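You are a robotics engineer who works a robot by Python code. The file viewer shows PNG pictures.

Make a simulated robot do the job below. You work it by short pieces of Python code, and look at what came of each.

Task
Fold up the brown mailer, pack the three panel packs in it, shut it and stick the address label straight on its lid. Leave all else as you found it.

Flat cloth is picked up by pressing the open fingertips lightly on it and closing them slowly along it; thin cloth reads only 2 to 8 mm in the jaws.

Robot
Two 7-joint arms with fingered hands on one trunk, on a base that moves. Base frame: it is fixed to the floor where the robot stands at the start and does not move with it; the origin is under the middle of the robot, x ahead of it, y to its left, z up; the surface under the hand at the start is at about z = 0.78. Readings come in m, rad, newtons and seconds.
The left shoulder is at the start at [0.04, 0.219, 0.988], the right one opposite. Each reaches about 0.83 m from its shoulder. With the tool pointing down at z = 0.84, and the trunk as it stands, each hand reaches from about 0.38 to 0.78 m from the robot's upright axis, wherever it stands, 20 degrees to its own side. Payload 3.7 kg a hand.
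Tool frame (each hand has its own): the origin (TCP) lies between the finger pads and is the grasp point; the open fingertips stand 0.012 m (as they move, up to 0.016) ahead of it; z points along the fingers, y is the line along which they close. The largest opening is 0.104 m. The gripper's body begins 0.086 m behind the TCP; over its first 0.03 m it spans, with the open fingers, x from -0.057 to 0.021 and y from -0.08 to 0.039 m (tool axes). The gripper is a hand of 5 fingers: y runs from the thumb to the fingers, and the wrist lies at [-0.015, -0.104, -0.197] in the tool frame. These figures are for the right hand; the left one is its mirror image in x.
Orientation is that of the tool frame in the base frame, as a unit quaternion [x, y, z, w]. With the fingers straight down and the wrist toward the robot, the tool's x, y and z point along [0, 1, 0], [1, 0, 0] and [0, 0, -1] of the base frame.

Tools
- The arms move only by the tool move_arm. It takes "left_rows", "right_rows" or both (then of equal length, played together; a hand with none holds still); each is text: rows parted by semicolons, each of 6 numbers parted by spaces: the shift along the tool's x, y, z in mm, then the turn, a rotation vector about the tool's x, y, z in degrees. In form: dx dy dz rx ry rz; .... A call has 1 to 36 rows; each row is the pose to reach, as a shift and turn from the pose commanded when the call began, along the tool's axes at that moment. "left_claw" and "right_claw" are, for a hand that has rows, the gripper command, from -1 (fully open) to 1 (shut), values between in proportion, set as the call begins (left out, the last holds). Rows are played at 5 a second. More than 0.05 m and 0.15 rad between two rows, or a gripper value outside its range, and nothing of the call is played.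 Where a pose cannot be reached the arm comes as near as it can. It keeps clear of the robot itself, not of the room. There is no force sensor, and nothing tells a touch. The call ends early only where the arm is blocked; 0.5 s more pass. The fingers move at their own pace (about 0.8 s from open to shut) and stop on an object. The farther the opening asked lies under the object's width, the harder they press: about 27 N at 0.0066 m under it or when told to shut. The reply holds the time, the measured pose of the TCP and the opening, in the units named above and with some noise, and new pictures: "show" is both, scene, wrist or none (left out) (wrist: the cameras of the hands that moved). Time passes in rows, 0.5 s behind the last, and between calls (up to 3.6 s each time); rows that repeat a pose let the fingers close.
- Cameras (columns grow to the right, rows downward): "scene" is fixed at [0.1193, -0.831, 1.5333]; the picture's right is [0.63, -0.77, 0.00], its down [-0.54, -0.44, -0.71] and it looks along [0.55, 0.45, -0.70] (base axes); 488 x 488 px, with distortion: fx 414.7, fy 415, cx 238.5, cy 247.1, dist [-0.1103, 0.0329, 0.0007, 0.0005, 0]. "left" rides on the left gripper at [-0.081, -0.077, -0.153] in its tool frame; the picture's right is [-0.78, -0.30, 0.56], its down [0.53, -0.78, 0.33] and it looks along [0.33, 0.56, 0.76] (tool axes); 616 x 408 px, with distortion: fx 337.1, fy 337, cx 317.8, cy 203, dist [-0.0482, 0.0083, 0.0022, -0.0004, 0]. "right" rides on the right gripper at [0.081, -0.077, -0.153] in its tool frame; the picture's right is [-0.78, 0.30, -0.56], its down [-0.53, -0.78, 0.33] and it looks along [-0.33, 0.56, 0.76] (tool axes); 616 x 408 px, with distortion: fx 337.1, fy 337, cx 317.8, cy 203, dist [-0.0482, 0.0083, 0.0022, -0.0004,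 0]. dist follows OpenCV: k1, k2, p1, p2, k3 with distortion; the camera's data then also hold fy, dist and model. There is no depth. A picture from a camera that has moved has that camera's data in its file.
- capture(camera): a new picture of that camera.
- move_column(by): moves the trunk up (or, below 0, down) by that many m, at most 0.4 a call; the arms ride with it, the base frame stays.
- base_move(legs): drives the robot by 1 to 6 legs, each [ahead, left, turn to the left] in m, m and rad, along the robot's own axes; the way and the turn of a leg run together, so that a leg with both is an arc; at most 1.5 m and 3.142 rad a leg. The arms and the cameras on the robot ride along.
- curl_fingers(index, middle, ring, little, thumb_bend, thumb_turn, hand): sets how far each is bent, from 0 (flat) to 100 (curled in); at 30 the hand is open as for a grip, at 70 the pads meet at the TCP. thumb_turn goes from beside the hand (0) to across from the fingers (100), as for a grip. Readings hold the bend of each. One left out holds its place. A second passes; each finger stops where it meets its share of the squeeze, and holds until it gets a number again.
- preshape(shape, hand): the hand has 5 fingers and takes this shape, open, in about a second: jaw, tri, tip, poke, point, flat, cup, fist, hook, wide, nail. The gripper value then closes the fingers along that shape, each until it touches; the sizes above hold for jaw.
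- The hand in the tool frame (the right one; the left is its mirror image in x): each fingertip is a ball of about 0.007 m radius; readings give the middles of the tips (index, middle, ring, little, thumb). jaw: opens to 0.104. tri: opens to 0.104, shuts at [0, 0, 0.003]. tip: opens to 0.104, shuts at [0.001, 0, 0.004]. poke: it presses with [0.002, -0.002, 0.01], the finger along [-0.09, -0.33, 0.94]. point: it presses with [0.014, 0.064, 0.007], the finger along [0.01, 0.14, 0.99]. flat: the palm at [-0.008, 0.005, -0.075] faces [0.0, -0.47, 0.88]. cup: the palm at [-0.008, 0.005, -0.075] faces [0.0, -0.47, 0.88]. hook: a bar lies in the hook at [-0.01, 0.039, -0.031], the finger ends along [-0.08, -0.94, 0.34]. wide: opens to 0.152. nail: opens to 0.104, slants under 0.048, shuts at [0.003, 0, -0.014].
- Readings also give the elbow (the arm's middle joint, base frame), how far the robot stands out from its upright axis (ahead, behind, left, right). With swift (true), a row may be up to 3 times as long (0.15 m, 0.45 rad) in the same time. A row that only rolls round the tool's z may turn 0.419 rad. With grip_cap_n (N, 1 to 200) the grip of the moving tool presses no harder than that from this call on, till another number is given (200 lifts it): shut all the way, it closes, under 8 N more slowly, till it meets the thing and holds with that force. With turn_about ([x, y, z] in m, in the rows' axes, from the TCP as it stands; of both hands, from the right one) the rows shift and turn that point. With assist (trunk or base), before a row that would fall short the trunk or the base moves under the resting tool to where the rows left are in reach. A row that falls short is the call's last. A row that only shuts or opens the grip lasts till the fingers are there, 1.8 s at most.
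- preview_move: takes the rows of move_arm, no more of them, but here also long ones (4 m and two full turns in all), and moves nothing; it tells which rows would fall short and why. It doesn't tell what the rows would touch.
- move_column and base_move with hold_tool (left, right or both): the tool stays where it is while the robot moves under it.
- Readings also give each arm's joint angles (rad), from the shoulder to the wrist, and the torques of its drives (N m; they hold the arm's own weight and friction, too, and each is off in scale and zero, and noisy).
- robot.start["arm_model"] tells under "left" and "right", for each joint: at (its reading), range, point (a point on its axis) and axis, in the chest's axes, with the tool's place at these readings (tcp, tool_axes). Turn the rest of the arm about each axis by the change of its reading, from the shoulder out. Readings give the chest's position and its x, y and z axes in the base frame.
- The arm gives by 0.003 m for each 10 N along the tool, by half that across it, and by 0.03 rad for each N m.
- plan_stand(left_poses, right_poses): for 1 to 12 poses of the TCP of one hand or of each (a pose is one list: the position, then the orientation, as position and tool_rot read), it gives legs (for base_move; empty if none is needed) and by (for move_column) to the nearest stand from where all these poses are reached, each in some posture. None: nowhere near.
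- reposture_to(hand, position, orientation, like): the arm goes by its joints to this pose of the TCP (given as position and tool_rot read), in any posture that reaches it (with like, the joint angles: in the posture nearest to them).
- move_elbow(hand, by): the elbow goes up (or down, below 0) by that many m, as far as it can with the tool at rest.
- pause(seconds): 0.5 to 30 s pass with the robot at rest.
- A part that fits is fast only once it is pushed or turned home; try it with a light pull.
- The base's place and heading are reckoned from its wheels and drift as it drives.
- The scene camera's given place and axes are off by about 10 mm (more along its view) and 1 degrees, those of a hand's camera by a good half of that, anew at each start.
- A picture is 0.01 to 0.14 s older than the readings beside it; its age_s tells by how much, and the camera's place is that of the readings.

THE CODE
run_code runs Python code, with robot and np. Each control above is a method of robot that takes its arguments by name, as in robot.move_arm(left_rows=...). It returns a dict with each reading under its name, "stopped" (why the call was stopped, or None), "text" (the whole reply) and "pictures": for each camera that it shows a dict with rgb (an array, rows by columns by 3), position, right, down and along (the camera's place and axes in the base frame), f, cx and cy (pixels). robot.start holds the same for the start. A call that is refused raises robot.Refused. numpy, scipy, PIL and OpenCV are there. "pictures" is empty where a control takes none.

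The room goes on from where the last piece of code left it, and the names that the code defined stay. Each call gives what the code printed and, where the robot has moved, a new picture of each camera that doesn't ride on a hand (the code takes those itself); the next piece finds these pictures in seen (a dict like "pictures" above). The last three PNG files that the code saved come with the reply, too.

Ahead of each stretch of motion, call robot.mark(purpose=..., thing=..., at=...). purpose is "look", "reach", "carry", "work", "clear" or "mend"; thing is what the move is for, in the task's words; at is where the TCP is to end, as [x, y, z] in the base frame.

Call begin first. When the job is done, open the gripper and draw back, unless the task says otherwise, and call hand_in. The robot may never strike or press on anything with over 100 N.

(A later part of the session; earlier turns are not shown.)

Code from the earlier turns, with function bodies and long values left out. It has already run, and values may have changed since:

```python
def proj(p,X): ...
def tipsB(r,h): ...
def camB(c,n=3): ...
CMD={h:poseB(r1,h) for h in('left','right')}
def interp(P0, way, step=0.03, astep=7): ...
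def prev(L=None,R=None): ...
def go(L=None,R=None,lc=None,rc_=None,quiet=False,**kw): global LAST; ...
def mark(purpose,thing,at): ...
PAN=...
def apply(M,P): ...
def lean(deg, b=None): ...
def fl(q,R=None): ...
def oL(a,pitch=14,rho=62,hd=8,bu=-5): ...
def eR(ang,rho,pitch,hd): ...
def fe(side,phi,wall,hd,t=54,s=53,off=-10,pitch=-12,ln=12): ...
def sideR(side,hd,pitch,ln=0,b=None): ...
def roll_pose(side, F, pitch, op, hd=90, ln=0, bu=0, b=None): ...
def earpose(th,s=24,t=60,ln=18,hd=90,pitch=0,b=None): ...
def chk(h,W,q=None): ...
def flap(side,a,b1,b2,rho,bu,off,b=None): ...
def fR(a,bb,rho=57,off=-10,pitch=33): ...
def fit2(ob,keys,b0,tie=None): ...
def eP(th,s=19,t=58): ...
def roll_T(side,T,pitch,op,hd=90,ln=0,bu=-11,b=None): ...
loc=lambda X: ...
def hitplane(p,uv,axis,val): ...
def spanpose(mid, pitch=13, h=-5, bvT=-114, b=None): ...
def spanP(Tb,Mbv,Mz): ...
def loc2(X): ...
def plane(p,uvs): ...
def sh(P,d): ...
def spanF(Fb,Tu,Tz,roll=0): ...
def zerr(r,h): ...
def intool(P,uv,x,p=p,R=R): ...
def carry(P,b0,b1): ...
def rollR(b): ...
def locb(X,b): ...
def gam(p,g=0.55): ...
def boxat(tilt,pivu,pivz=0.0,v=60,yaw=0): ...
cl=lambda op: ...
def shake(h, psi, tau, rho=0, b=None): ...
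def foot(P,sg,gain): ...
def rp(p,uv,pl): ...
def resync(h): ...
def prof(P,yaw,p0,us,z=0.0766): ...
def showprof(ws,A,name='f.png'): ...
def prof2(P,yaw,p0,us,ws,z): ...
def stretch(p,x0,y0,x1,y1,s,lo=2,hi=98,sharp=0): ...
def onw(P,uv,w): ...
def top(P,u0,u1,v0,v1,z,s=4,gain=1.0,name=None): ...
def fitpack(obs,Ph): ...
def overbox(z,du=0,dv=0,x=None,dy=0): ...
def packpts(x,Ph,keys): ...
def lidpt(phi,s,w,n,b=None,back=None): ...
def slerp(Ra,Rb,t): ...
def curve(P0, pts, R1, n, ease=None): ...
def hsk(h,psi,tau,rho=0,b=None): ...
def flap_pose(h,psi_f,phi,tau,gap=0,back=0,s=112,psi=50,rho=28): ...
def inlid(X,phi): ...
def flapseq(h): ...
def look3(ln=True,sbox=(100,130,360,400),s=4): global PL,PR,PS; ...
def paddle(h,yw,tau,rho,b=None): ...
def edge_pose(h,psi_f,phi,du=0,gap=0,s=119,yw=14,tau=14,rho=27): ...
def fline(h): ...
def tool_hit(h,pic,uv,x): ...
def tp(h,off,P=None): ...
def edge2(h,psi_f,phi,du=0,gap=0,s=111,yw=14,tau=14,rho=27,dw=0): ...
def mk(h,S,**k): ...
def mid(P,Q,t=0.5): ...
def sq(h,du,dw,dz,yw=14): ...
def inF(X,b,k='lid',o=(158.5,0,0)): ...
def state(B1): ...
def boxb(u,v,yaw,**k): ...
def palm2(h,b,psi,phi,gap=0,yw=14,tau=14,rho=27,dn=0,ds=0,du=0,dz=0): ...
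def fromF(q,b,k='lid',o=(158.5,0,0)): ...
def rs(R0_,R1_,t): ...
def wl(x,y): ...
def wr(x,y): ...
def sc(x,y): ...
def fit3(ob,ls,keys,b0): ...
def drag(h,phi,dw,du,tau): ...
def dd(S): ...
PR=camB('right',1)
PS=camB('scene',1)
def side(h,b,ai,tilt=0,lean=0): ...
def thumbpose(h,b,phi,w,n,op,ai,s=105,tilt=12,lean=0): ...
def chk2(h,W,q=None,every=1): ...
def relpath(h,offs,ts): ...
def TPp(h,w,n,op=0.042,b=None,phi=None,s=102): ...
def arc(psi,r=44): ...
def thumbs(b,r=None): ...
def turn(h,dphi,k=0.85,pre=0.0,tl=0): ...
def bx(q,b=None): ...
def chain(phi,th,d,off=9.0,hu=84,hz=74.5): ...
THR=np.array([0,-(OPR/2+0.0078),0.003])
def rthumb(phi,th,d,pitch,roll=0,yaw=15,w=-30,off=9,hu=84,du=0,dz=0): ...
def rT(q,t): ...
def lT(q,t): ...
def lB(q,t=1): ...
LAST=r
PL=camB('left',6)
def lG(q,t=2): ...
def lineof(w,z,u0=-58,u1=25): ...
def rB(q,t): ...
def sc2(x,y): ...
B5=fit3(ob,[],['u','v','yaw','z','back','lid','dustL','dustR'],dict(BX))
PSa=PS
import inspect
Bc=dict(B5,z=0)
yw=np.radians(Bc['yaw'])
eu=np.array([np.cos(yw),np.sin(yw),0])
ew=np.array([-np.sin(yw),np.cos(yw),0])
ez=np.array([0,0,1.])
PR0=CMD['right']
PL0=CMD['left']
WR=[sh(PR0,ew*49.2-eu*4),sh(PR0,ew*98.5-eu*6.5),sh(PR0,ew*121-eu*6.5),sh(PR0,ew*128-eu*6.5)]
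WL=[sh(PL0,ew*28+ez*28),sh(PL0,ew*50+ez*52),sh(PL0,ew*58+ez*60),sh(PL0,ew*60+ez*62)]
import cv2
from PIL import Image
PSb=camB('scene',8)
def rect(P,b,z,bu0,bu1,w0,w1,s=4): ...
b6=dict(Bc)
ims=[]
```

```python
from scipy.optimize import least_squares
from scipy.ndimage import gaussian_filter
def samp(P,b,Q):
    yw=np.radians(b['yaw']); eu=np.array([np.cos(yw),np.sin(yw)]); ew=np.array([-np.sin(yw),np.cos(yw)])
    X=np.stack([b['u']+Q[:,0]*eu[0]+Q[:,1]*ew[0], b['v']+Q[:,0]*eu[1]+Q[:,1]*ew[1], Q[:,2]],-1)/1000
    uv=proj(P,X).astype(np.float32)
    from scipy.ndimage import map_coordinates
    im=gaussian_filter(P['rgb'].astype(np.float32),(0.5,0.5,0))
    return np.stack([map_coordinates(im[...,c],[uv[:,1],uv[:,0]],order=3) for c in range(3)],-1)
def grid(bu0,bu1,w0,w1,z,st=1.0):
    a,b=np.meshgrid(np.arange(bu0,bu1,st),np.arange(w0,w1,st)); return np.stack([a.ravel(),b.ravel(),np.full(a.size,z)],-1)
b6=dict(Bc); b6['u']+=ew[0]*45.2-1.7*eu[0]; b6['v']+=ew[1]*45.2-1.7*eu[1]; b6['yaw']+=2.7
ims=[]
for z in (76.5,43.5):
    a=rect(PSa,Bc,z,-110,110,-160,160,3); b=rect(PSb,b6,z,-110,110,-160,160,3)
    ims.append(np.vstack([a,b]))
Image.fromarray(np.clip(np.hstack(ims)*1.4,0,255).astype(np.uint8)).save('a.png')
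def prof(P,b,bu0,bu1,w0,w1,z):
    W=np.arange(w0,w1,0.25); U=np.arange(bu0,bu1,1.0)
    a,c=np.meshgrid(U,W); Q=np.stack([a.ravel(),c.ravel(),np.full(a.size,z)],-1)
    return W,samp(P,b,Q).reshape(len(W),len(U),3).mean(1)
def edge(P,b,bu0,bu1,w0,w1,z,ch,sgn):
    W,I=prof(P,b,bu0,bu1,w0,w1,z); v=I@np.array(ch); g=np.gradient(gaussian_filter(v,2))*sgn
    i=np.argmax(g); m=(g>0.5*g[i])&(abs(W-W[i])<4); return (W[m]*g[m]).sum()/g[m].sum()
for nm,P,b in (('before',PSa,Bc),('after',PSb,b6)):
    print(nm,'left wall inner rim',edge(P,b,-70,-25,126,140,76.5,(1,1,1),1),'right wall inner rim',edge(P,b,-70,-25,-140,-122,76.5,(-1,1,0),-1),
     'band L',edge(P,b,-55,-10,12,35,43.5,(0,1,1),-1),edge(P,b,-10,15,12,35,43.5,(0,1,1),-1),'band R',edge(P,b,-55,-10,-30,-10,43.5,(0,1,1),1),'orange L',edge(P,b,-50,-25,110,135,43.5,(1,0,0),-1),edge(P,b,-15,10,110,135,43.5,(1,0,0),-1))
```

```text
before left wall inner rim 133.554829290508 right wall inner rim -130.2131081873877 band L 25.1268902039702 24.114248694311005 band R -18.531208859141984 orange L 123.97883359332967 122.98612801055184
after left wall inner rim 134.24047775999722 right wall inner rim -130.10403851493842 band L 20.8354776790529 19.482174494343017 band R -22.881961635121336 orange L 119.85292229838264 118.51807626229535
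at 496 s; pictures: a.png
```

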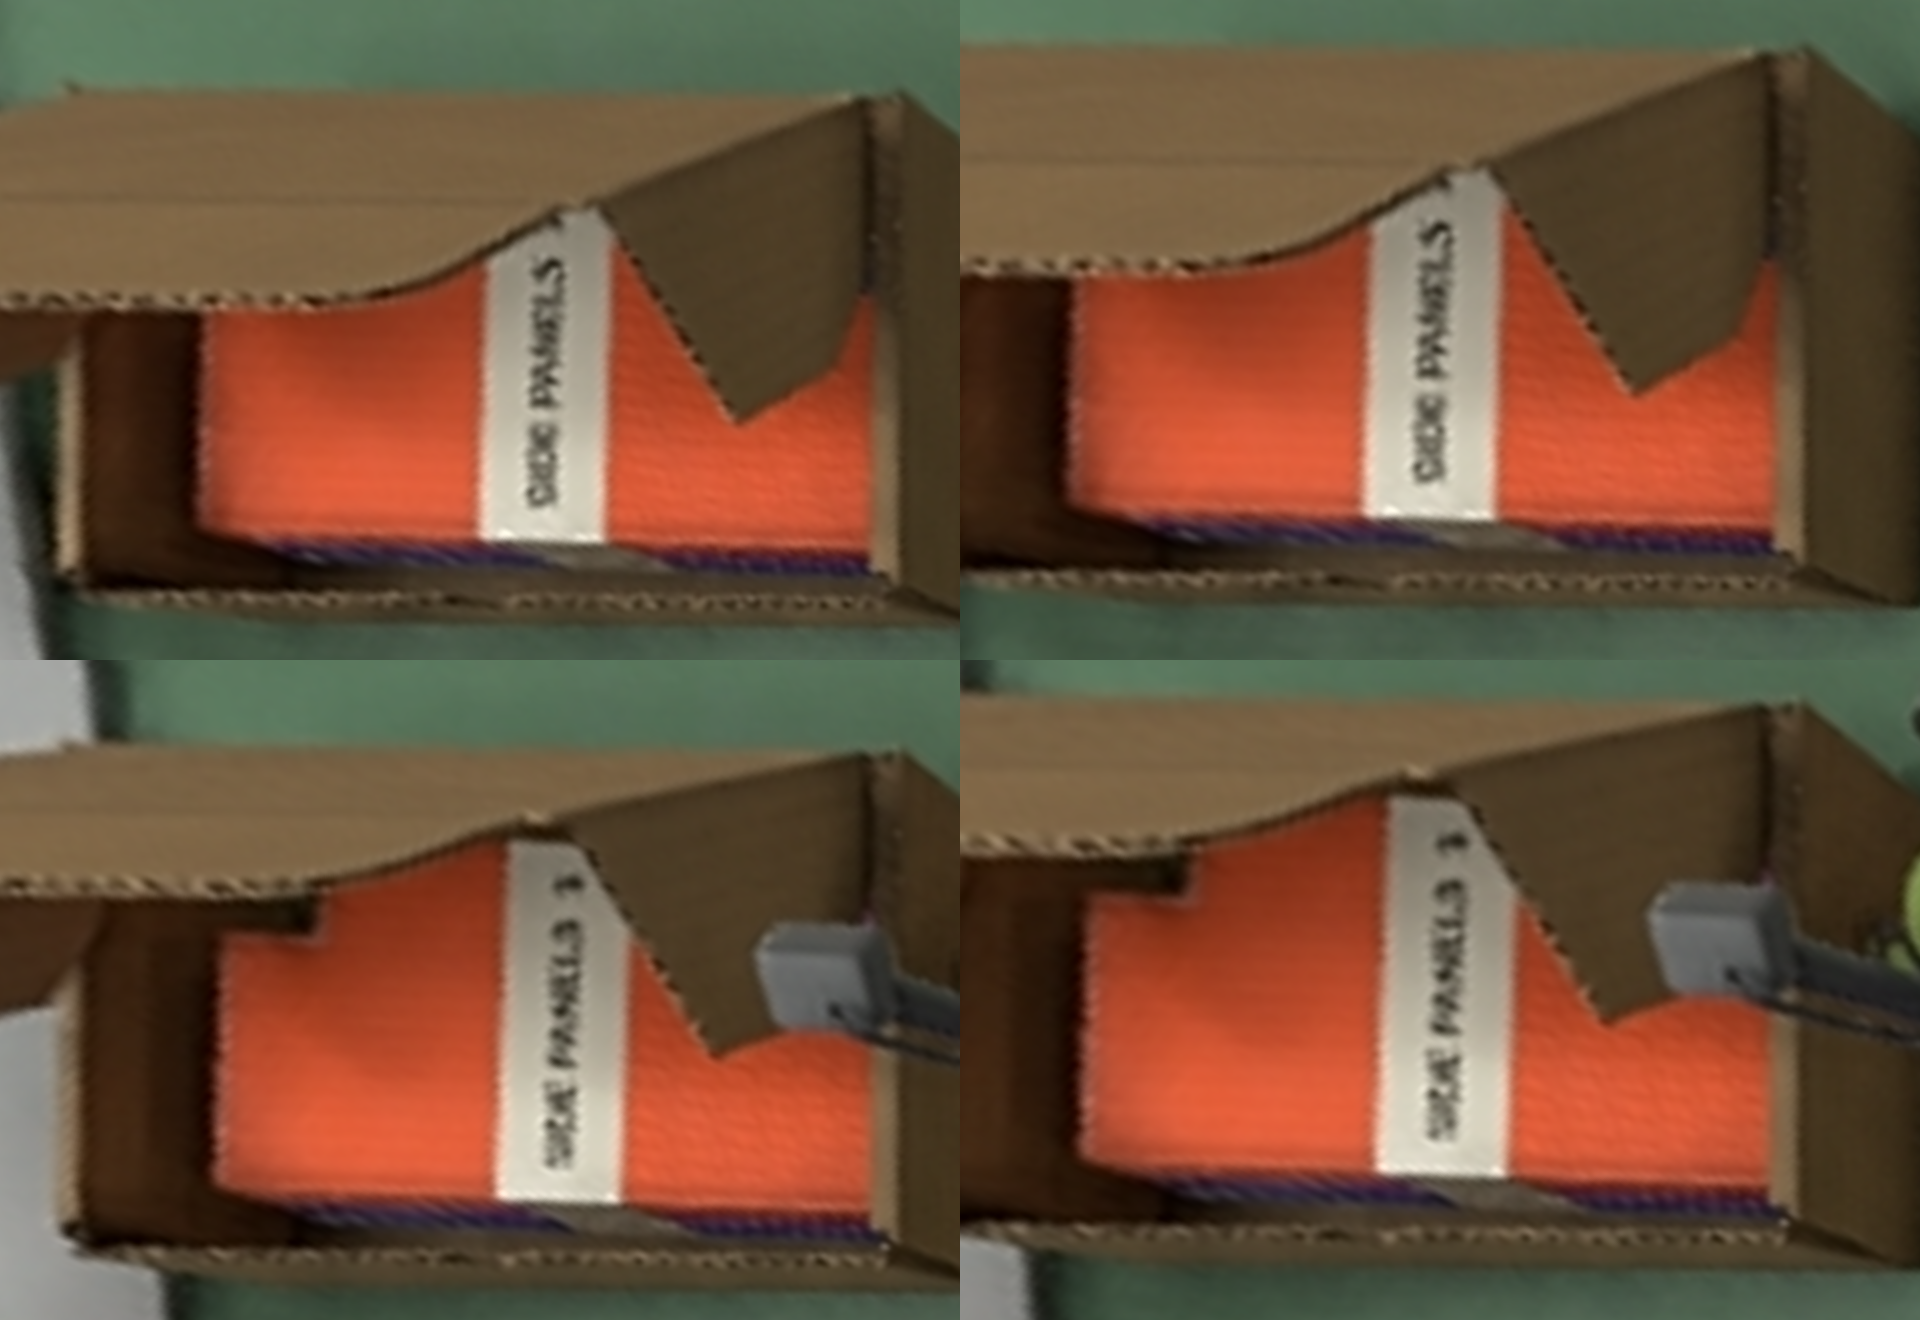

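```python
def rectF(P,b,bu,w0,w1,z0,z1,s=6):
    W=np.arange(w1,w0,-1/s); Z=np.arange(z1,z0,-1/s); ww,zz=np.meshgrid(W,Z)
    Q=np.stack([np.full(ww.size,bu),ww.ravel(),zz.ravel()],-1)
    return samp(P,b,Q).reshape(ww.shape+(3,))
a=rectF(PSa,Bc,-69,-60,140,-15,60,8); b=rectF(PSb,b6,-69,-60,140,-15,60,8)
im=np.vstack([a,b]); im=255*(np.clip(im,0,255)/255)**0.6
Image.fromarray(im.astype(np.uint8)).save('a.png')
```

```text
at 496 s; pictures: a.png
```

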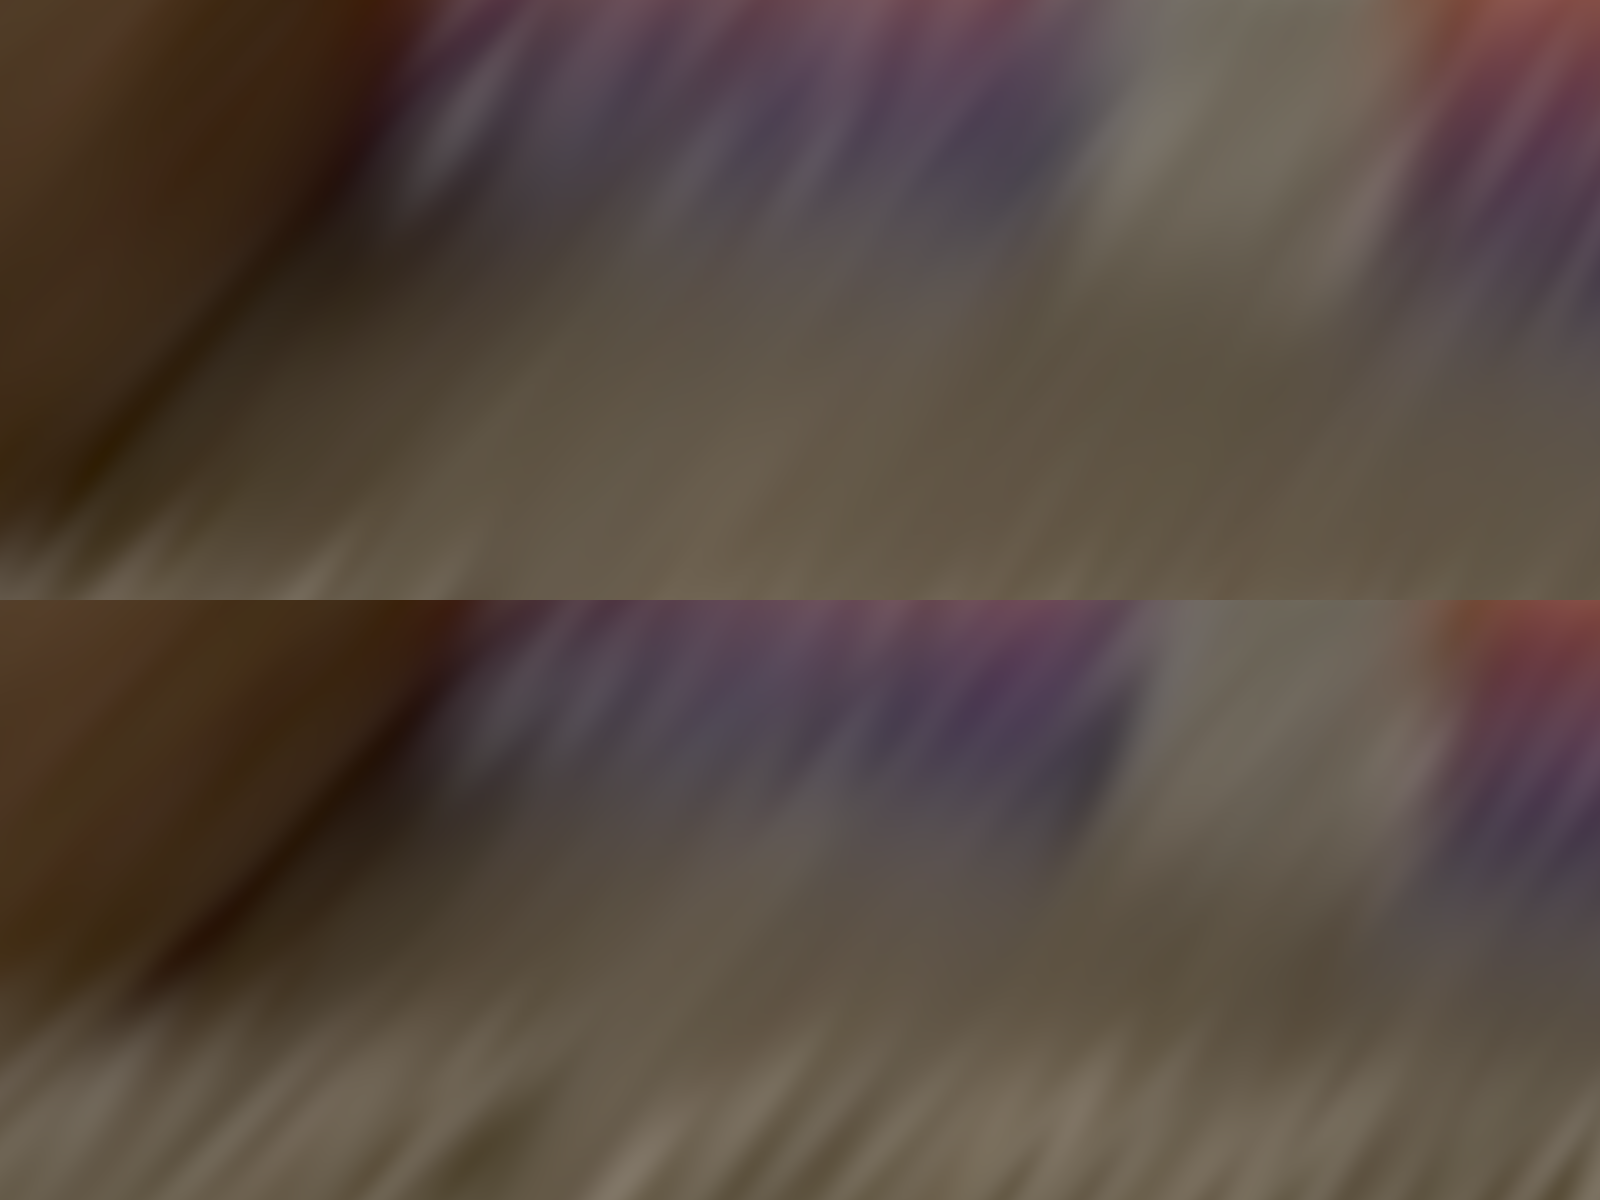

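```python
print(b6)
BX=dict(b6,z=-3.0)
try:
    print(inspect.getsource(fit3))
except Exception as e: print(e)
print(PAN.keys())
for k in ('lid','tuck','dustL','dustR','front','back'): print(k,PAN[k])
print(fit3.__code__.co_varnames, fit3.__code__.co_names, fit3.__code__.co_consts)
look3(True,(110,180,280,380),5)
```

```text
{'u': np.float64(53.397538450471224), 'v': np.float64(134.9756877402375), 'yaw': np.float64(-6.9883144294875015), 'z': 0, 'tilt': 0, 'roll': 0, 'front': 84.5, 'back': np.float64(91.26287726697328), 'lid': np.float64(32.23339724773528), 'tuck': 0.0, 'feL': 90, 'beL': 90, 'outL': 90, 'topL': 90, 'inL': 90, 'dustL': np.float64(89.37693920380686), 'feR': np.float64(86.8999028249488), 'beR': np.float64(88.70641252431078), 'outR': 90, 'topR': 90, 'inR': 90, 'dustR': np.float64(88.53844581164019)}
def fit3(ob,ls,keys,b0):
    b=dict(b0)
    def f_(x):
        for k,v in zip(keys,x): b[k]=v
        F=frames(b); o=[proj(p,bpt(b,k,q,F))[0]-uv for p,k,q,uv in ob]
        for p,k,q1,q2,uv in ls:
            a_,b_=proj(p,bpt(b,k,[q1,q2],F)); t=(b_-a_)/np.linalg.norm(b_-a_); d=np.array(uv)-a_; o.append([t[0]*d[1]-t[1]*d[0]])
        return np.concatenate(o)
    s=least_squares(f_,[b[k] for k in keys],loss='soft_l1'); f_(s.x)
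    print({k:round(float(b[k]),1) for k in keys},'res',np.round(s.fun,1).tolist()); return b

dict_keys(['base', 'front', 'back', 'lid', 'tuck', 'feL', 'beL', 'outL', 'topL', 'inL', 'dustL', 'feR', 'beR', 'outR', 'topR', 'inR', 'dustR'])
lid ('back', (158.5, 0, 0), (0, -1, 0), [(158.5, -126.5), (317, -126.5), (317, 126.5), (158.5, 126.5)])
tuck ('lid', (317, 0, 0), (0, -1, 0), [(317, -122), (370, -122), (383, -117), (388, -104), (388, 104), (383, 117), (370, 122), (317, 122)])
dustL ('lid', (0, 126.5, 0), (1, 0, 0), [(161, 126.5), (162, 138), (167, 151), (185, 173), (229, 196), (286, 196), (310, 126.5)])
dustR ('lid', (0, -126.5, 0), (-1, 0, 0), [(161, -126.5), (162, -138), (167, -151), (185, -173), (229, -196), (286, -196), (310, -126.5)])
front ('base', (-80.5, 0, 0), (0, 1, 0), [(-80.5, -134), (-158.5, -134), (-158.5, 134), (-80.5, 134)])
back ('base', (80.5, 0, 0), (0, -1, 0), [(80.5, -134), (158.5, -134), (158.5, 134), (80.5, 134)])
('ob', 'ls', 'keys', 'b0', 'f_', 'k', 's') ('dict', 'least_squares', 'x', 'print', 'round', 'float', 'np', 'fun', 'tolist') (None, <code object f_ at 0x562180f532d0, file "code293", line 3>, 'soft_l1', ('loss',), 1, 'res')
at 496 s; pictures: l.png, s.png
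```

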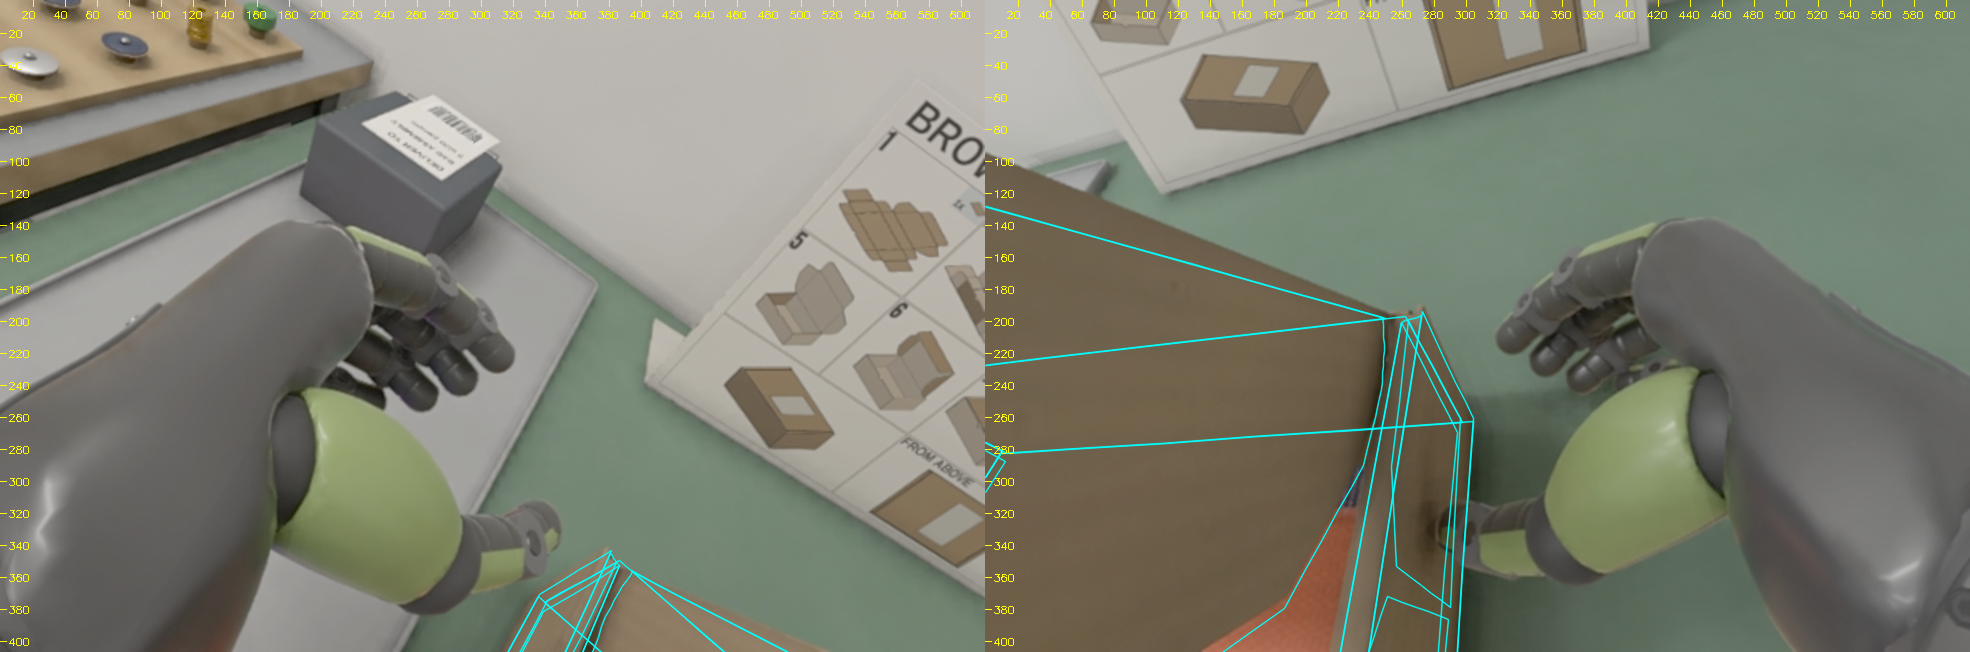

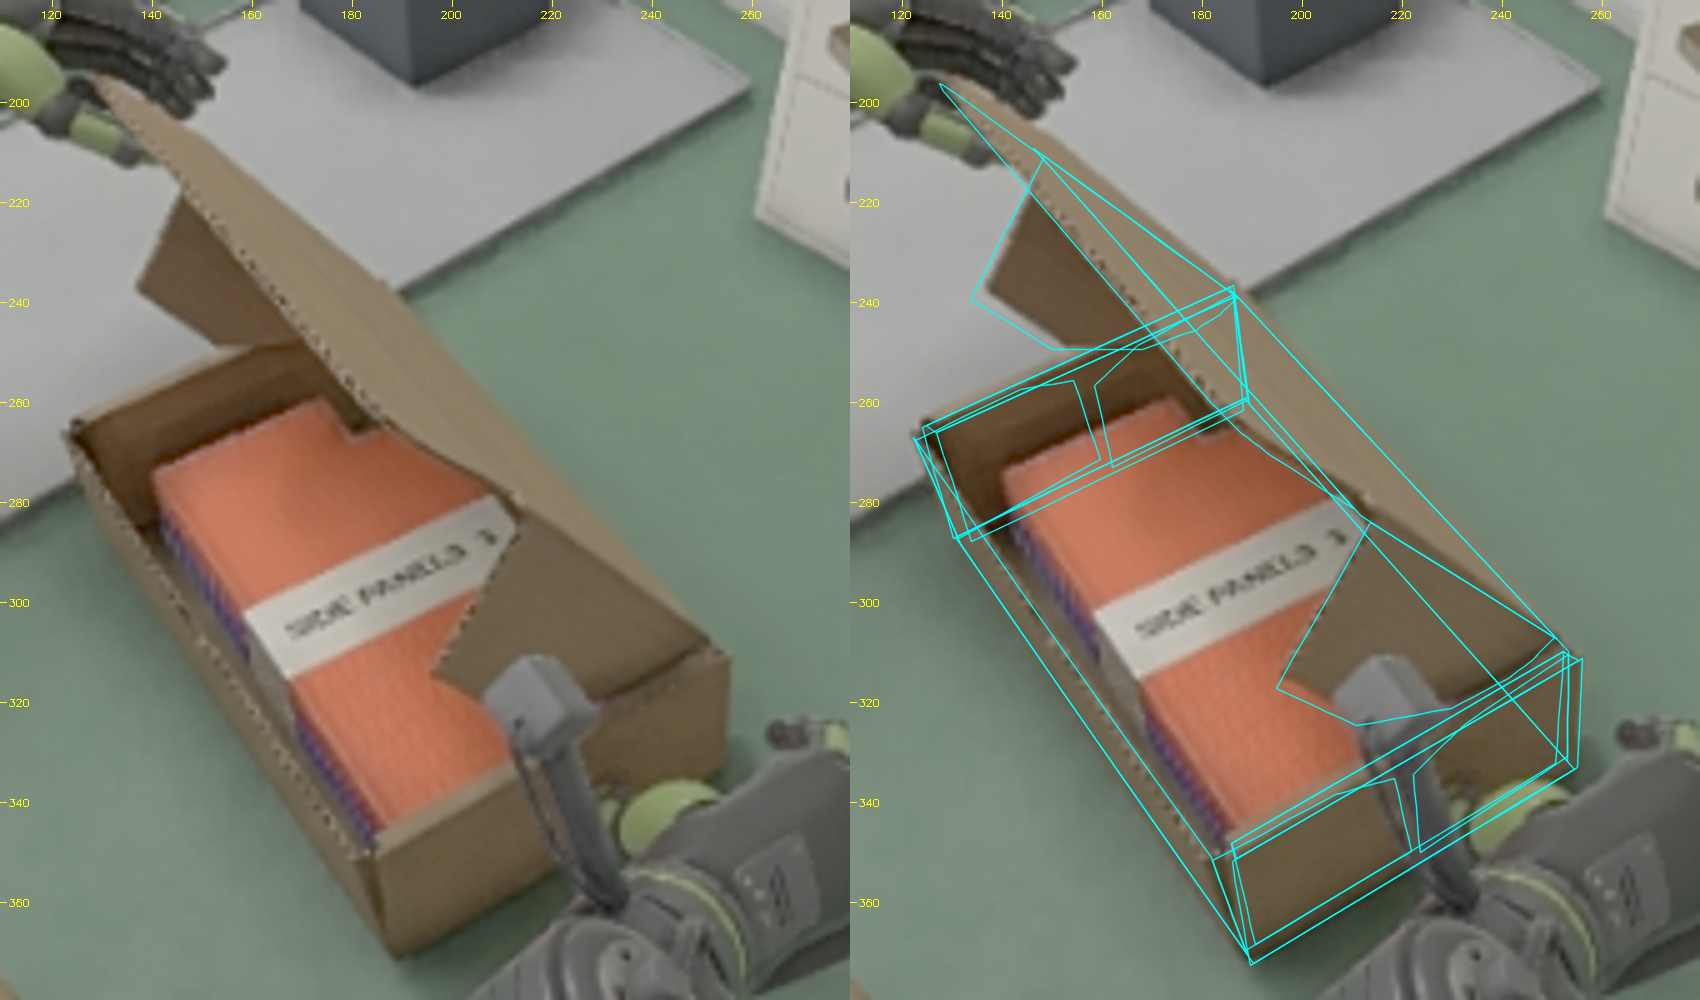

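```python
s5=lambda x,y:np.array([110+x/5,180+y/5])
ob=[(PS,'dustL',(286,196,0),s5(136,287)),(PS,'dustR',(286,-196,0),s5(431,673)),(PS,'dustR',(310,-126.5,0),s5(519,513)),
    (PS,'front',(-158.5,134,0),s5(63,434)),(PS,'front',(-158.5,-134,0),s5(364,857)),(PS,'base',(-80.5,-139,-1),s5(398,958)),
    (PS,'lid',(158.5,-126.5,0),s5(708,638)),(PR,'lid',(158.5,-126.5,0),wr(1390,312)),(PL,'lid',(158.5,126.5,0),wl(621,567))]
ls=[(PR,'lid',(158.5,-126.5,0),(317,-126.5,0),wr(1000,170)),(PR,'dustR',(185,-173,0),(229,-196,0),wr(1300,570)),(PR,'dustR',(229,-196,0),(286,-196,0),wr(1230,633)),
    (PS,'tuck',(388,104,0),(388,-104,0),s5(200,222)),(PS,'tuck',(388,104,0),(388,-104,0),s5(330,372))]
BX=fit3(ob,ls,['u','v','yaw','back','lid','dustL','dustR','tuck'],dict(BX,dustL=95))
print('phi',180-BX['back']-BX['lid'])
```

```text
{'u': 54.2, 'v': 133.7, 'yaw': -7.3, 'back': 90.4, 'lid': 31.4, 'dustL': 92.2, 'dustR': 87.8, 'tuck': 7.8} res [-1.0, 0.8, 0.4, 1.0, 2.4, -0.5, 0.4, -0.1, -1.0, -0.3, 0.7, 1.0, 0.2, -0.1, -0.5, 1.3, 8.2, 0.3, 0.3, 0.6, -1.9, 0.3, -0.2]
phi 58.16414414951467
at 496 s; pictures: none, as the robot has not moved
```

```python
Bc=dict(BX,z=0)
print(bx((0,0,0)), bx((84,0,74.5)))
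def chk3(h,W,q=None,every=1):
    return chk2(h,W,q,every)
P0=CMD['right']
Pa=rthumb(58,8,57,5,35,20,off=40,hu=81)
print(Pa[0]*1000)
key=[(58,8,57,5,35,20),(45,10,57,10,30,20),(30,12,57,15,25,20),(15,14,57,20,20,20),(2,20,57,25,15,20),(5,45,56,30,12,20),(14,60,55,35,10,20),(22,75,54,39,10,20),(26,97,53,42,10,20)]
W=interp(P0,[sh(P0,-ew*25+ez*40),sh((P0[0],rs(P0[1],Pa[1],0.5)),-ew*25+ez*200),Pa]+[rthumb(*k,off=9.4) for k in key])
q=chk2('right',W,every=2)
```

```text
[0.054 0.134 0.   ] [0.137 0.123 0.074]
[ 77.346 111.396 283.947]
  [ 75. -56.  82.] [ 1.2   1.   -1.42  1.98  0.55 -0.74  2.04] e 0.0000 m 0.53 elb [-264. -388.  228.]
  [ 75. -56. 135.] [ 1.38  1.03 -1.45  1.98  0.84 -0.73  1.8 ] e 0.0001 m 0.54 elb [-263. -393.  261.]
  [ 75. -56. 189.] [ 1.53  1.03 -1.45  1.93  1.13 -0.75  1.52] e 0.0001 m 0.58 elb [-261. -394.  289.]
  [ 75. -56. 242.] [ 1.65  1.01 -1.42  1.85  1.4  -0.82  1.26] e 0.0000 m 0.67 elb [-255. -389.  312.]
  [ 76.  -0. 256.] [ 1.69  0.86 -1.42  1.79  1.42 -0.86  1.23] e 0.0000 m 0.72 elb [-220. -359.  324.]
  [ 77.  56. 270.] [ 1.73  0.7  -1.41  1.7   1.45 -0.9   1.18] e 0.0000 m 0.81 elb [-188. -321.  337.]
  [ 77. 111. 284.] [ 1.76  0.53 -1.41  1.58  1.5  -0.93  1.09] e 0.0000 m 0.93 elb [-162. -276.  350.]
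  [ 37. 117. 250.] [ 1.75  0.6  -1.47  1.82  1.29 -0.9   1.32] e 0.0001 m 0.69 elb [-171. -293.  344.]
  [ -1. 121. 214.] [ 1.73  0.61 -1.53  2.05  0.98 -0.96  1.56] e 0.0001 m 0.46 elb [-172. -298.  337.]
  [-30. 125. 167.] [ 1.65  0.58 -1.61  2.21  0.66 -1.1   1.75] e 0.0000 m 0.30 elb [-164. -289.  314.]
  [-45. 127. 115.] [ 1.53  0.51 -1.72  2.28  0.35 -1.26  1.85] e 0.0000 m 0.23 elb [-154. -271.  279.]
  [-42. 126.  80.] [ 1.44  0.44 -1.84  2.26  0.06 -1.4   1.88] e 0.0000 m 0.25 elb [-148. -251.  248.]
  [-26. 122. 122.] [ 1.48  0.44 -1.84  2.28 -0.04 -1.47  1.87] e 0.0000 m 0.23 elb [-146. -250.  262.]
  [ -9. 120. 124.] [ 1.48  0.46 -1.86  2.24 -0.12 -1.42  1.88] e 0.0000 m 0.27 elb [-148. -255.  260.]
 max step 0.17
at 496 s; pictures: none, as the robot has not moved
```

```python
Pb=rthumb(58,8,57,5,35,20,off=14,hu=81)
Pa=rthumb(58,8,57,5,35,20,off=34,hu=81)
print(Pa[0]*1000,Pb[0]*1000)
W=curve(P0,[(81,-52,75),(77,-56,160),(74,-25,245),(74,45,285),(73,95,284)],Pa[1],11)
W+= [Pa,Pb][1:] if False else [sh(Pa,np.array([-3,0,-3])),Pb]
for P in W: print((P[0]*1000).round(0), locb(tp('right',THR,P),Bc).round(0))
print([round(np.linalg.norm(a[0]-b[0])*1000) for a,b in zip([P0]+W,W)])
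prev(None,W)
```

```text
[ 72.787 111.982 280.09 ] [ 57.592 113.938 267.235]
[ 81. -49.  69.] [  15. -168.   66.]
[ 80. -58.  98.] [  14. -179.   95.]
[ 78. -59. 129.] [  12. -182.  126.]
[ 77. -56. 162.] [  10. -181.  158.]
[ 76. -49. 194.] [   8. -177.  189.]
[ 74. -39. 223.] [   6. -169.  219.]
[ 74. -22. 249.] [   3. -154.  244.]
[ 74.   3. 269.] [   0. -132.  264.]
[ 74.  32. 282.] [  -3. -105.  277.]
[ 74.  64. 286.] [ -7. -76. 281.]
[ 73.  95. 284.] [-11. -47. 278.]
[ 70. 112. 277.] [-17. -30. 271.]
[ 58. 114. 267.] [-29. -30. 262.]
[32, 31, 32, 33, 32, 31, 31, 32, 32, 31, 31, 19, 16]
every row is in reach
right fingertips at the last pose, as now bent (base frame): [[0.544, -0.373, 1.054], [0.546, -0.387, 1.045], [0.549, -0.402, 1.038], [0.552, -0.421, 1.041], [0.472, -0.384, 1.044]]
at 496 s; pictures: scene
```

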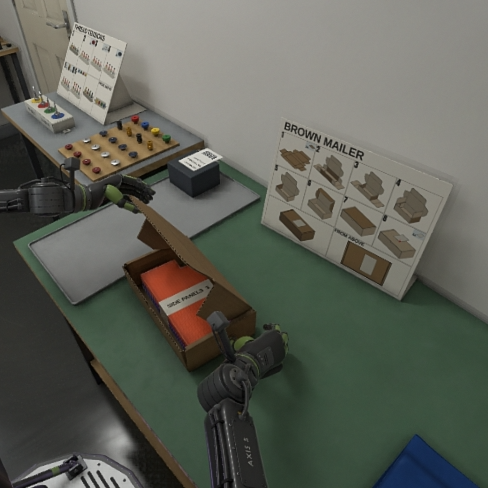

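```python
mark('reach','mailer lid (its tuck flap)',Pb[0]*1000)
r=go(None,W)
look3(True,(90,130,300,380),4)
```

```text
right p [ 58.9 115.1 268.1] err [1.3 1.1 0.9] [-0.4 -0.3 -0. ] open 0.0595 q [ 1.78  0.56 -1.47  1.69  1.44 -0.88  1.2 ] elb [-168. -289.  354.]
   tips [[92.6, 130.2, 271.4], [96.1, 116.0, 261.9], [101.0, 101.3, 255.4], [106.9, 83.4, 258.2], [22.5, 108.3, 262.3]] tq [15.2 -1.   6.7 -1.6 -0.2  1.  -0. ]
at 499 s; pictures: scene, l.png, s.png
```

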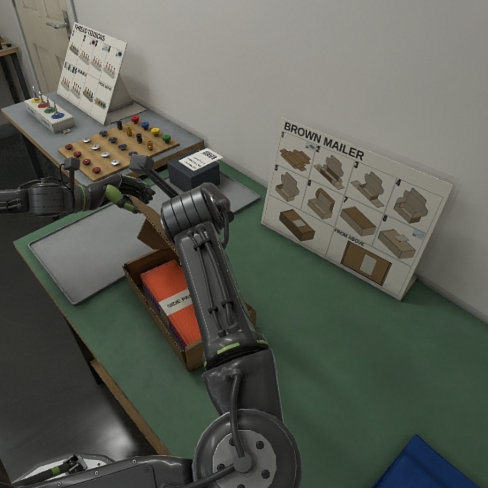

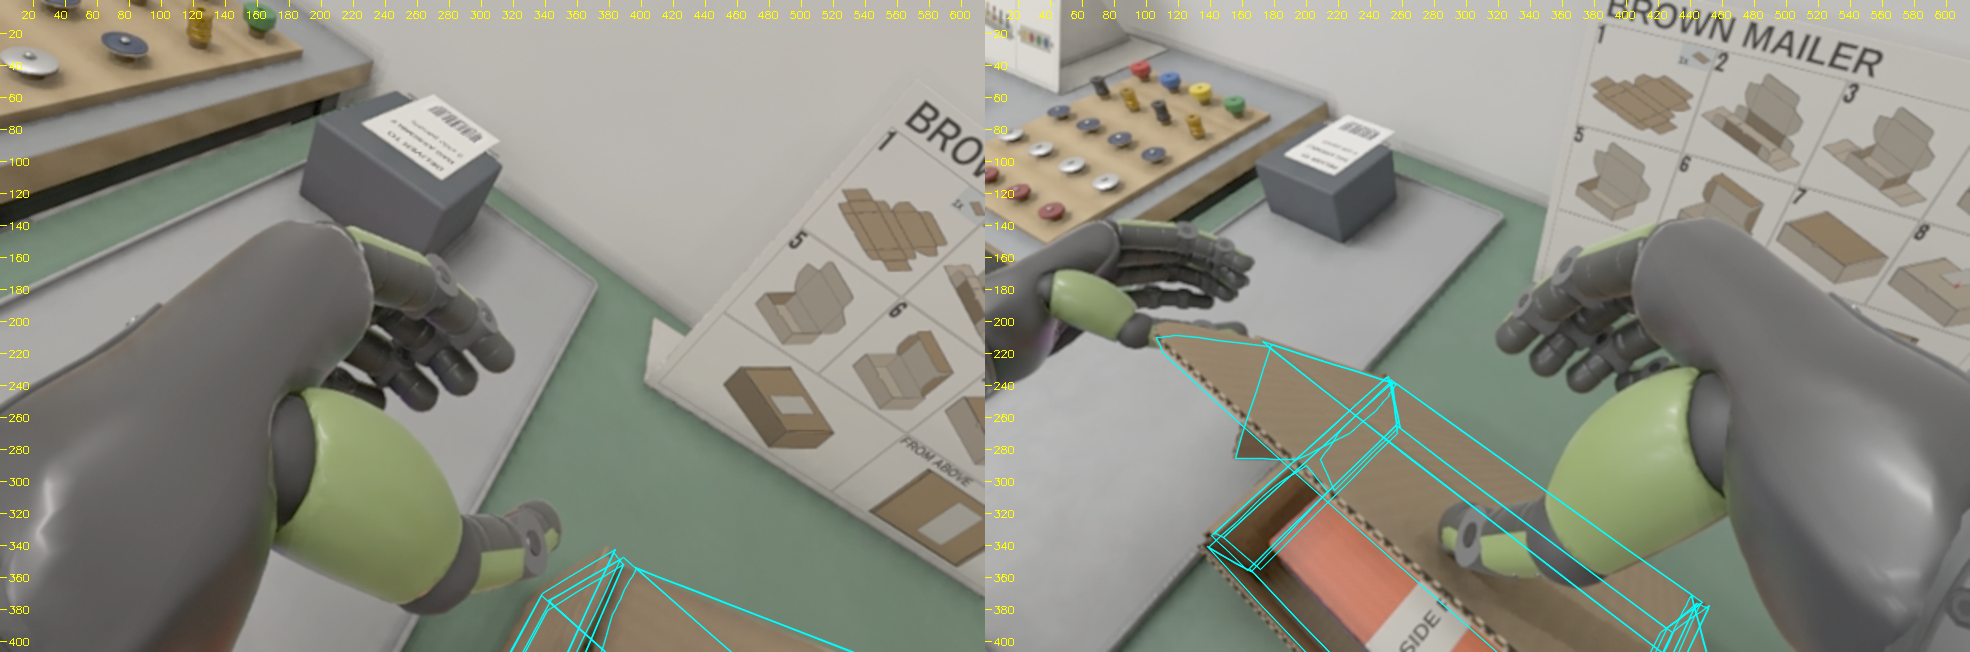

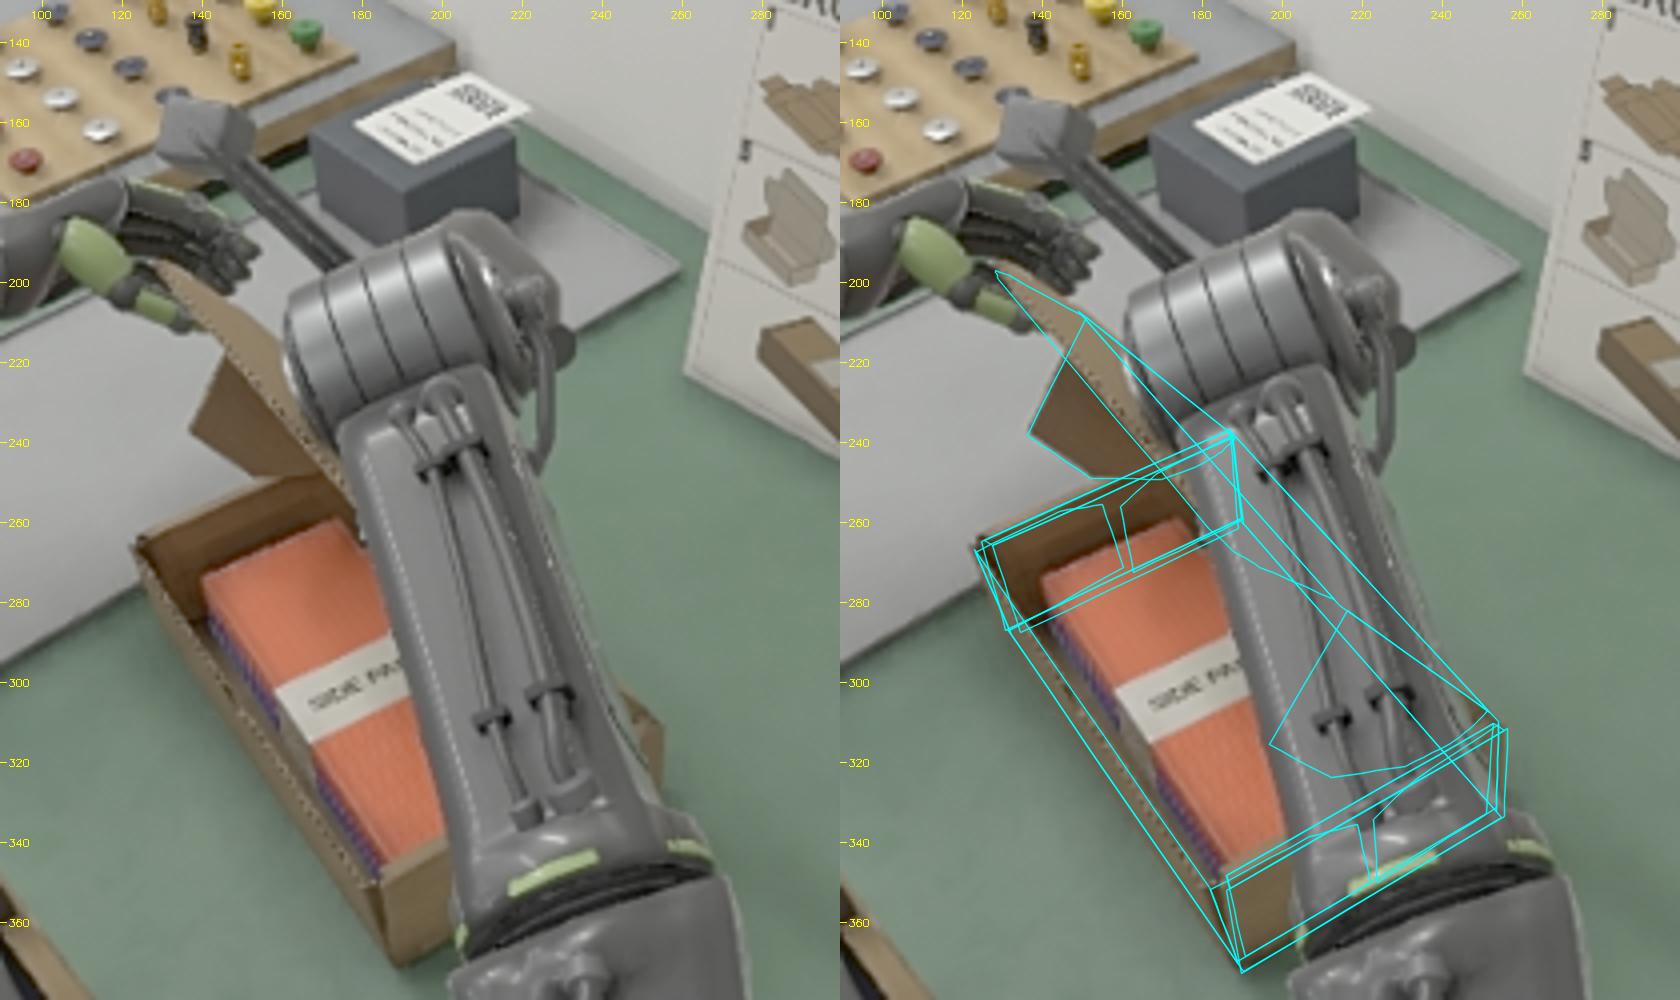

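```python
def dof(phi,th,pitch,d0=60): return d0-0.136*((50-(phi-th))-(pitch-5))
ks=[(56,8,6,34,81),(50,9,8,32,82),(44,10,10,30,83),(38,11,12,28,84),(33,12,14,26,84),(29,13,15,25,84),(25,14,17,23,84),(21,15,18,22,84),(18,15,19,21,84),(16,16,20,20,84)]
W=[rthumb(p,t,dof(p,t,pi),pi,ro,20,w=-30,off=9.4,hu=hu) for p,t,pi,ro,hu in ks]
print([round(np.linalg.norm(a[0]-b[0])*1000) for a,b in zip([CMD['right']]+W,W)])
mark('work','mailer lid (swing it shut)',W[-1][0]*1000)
r=go(None,W)
BX=dict(BX,back=87.5,lid=180-87.5-16,tuck=16)
look3(True,(90,180,300,380),4)
```

```text
[13, 22, 22, 22, 19, 16, 15, 15, 11, 8]
right p [-37.9 125.9 143. ] err [ 1.3 -0.2  0.2] [-0.   0.1 -0.2] open 0.0593 q [ 1.63  0.55 -1.68  2.26  0.51 -1.18  1.83] elb [-159. -280.  305.]
   tips [[-5.5, 140.3, 153.6], [-0.6, 124.5, 148.3], [4.7, 108.7, 146.3], [8.0, 91.4, 153.8], [-72.1, 119.3, 127.6]] tq [12.3  0.2  5.6  0.  -0.9  0.1 -0. ]
at 502 s; pictures: scene, l.png, s.png
```

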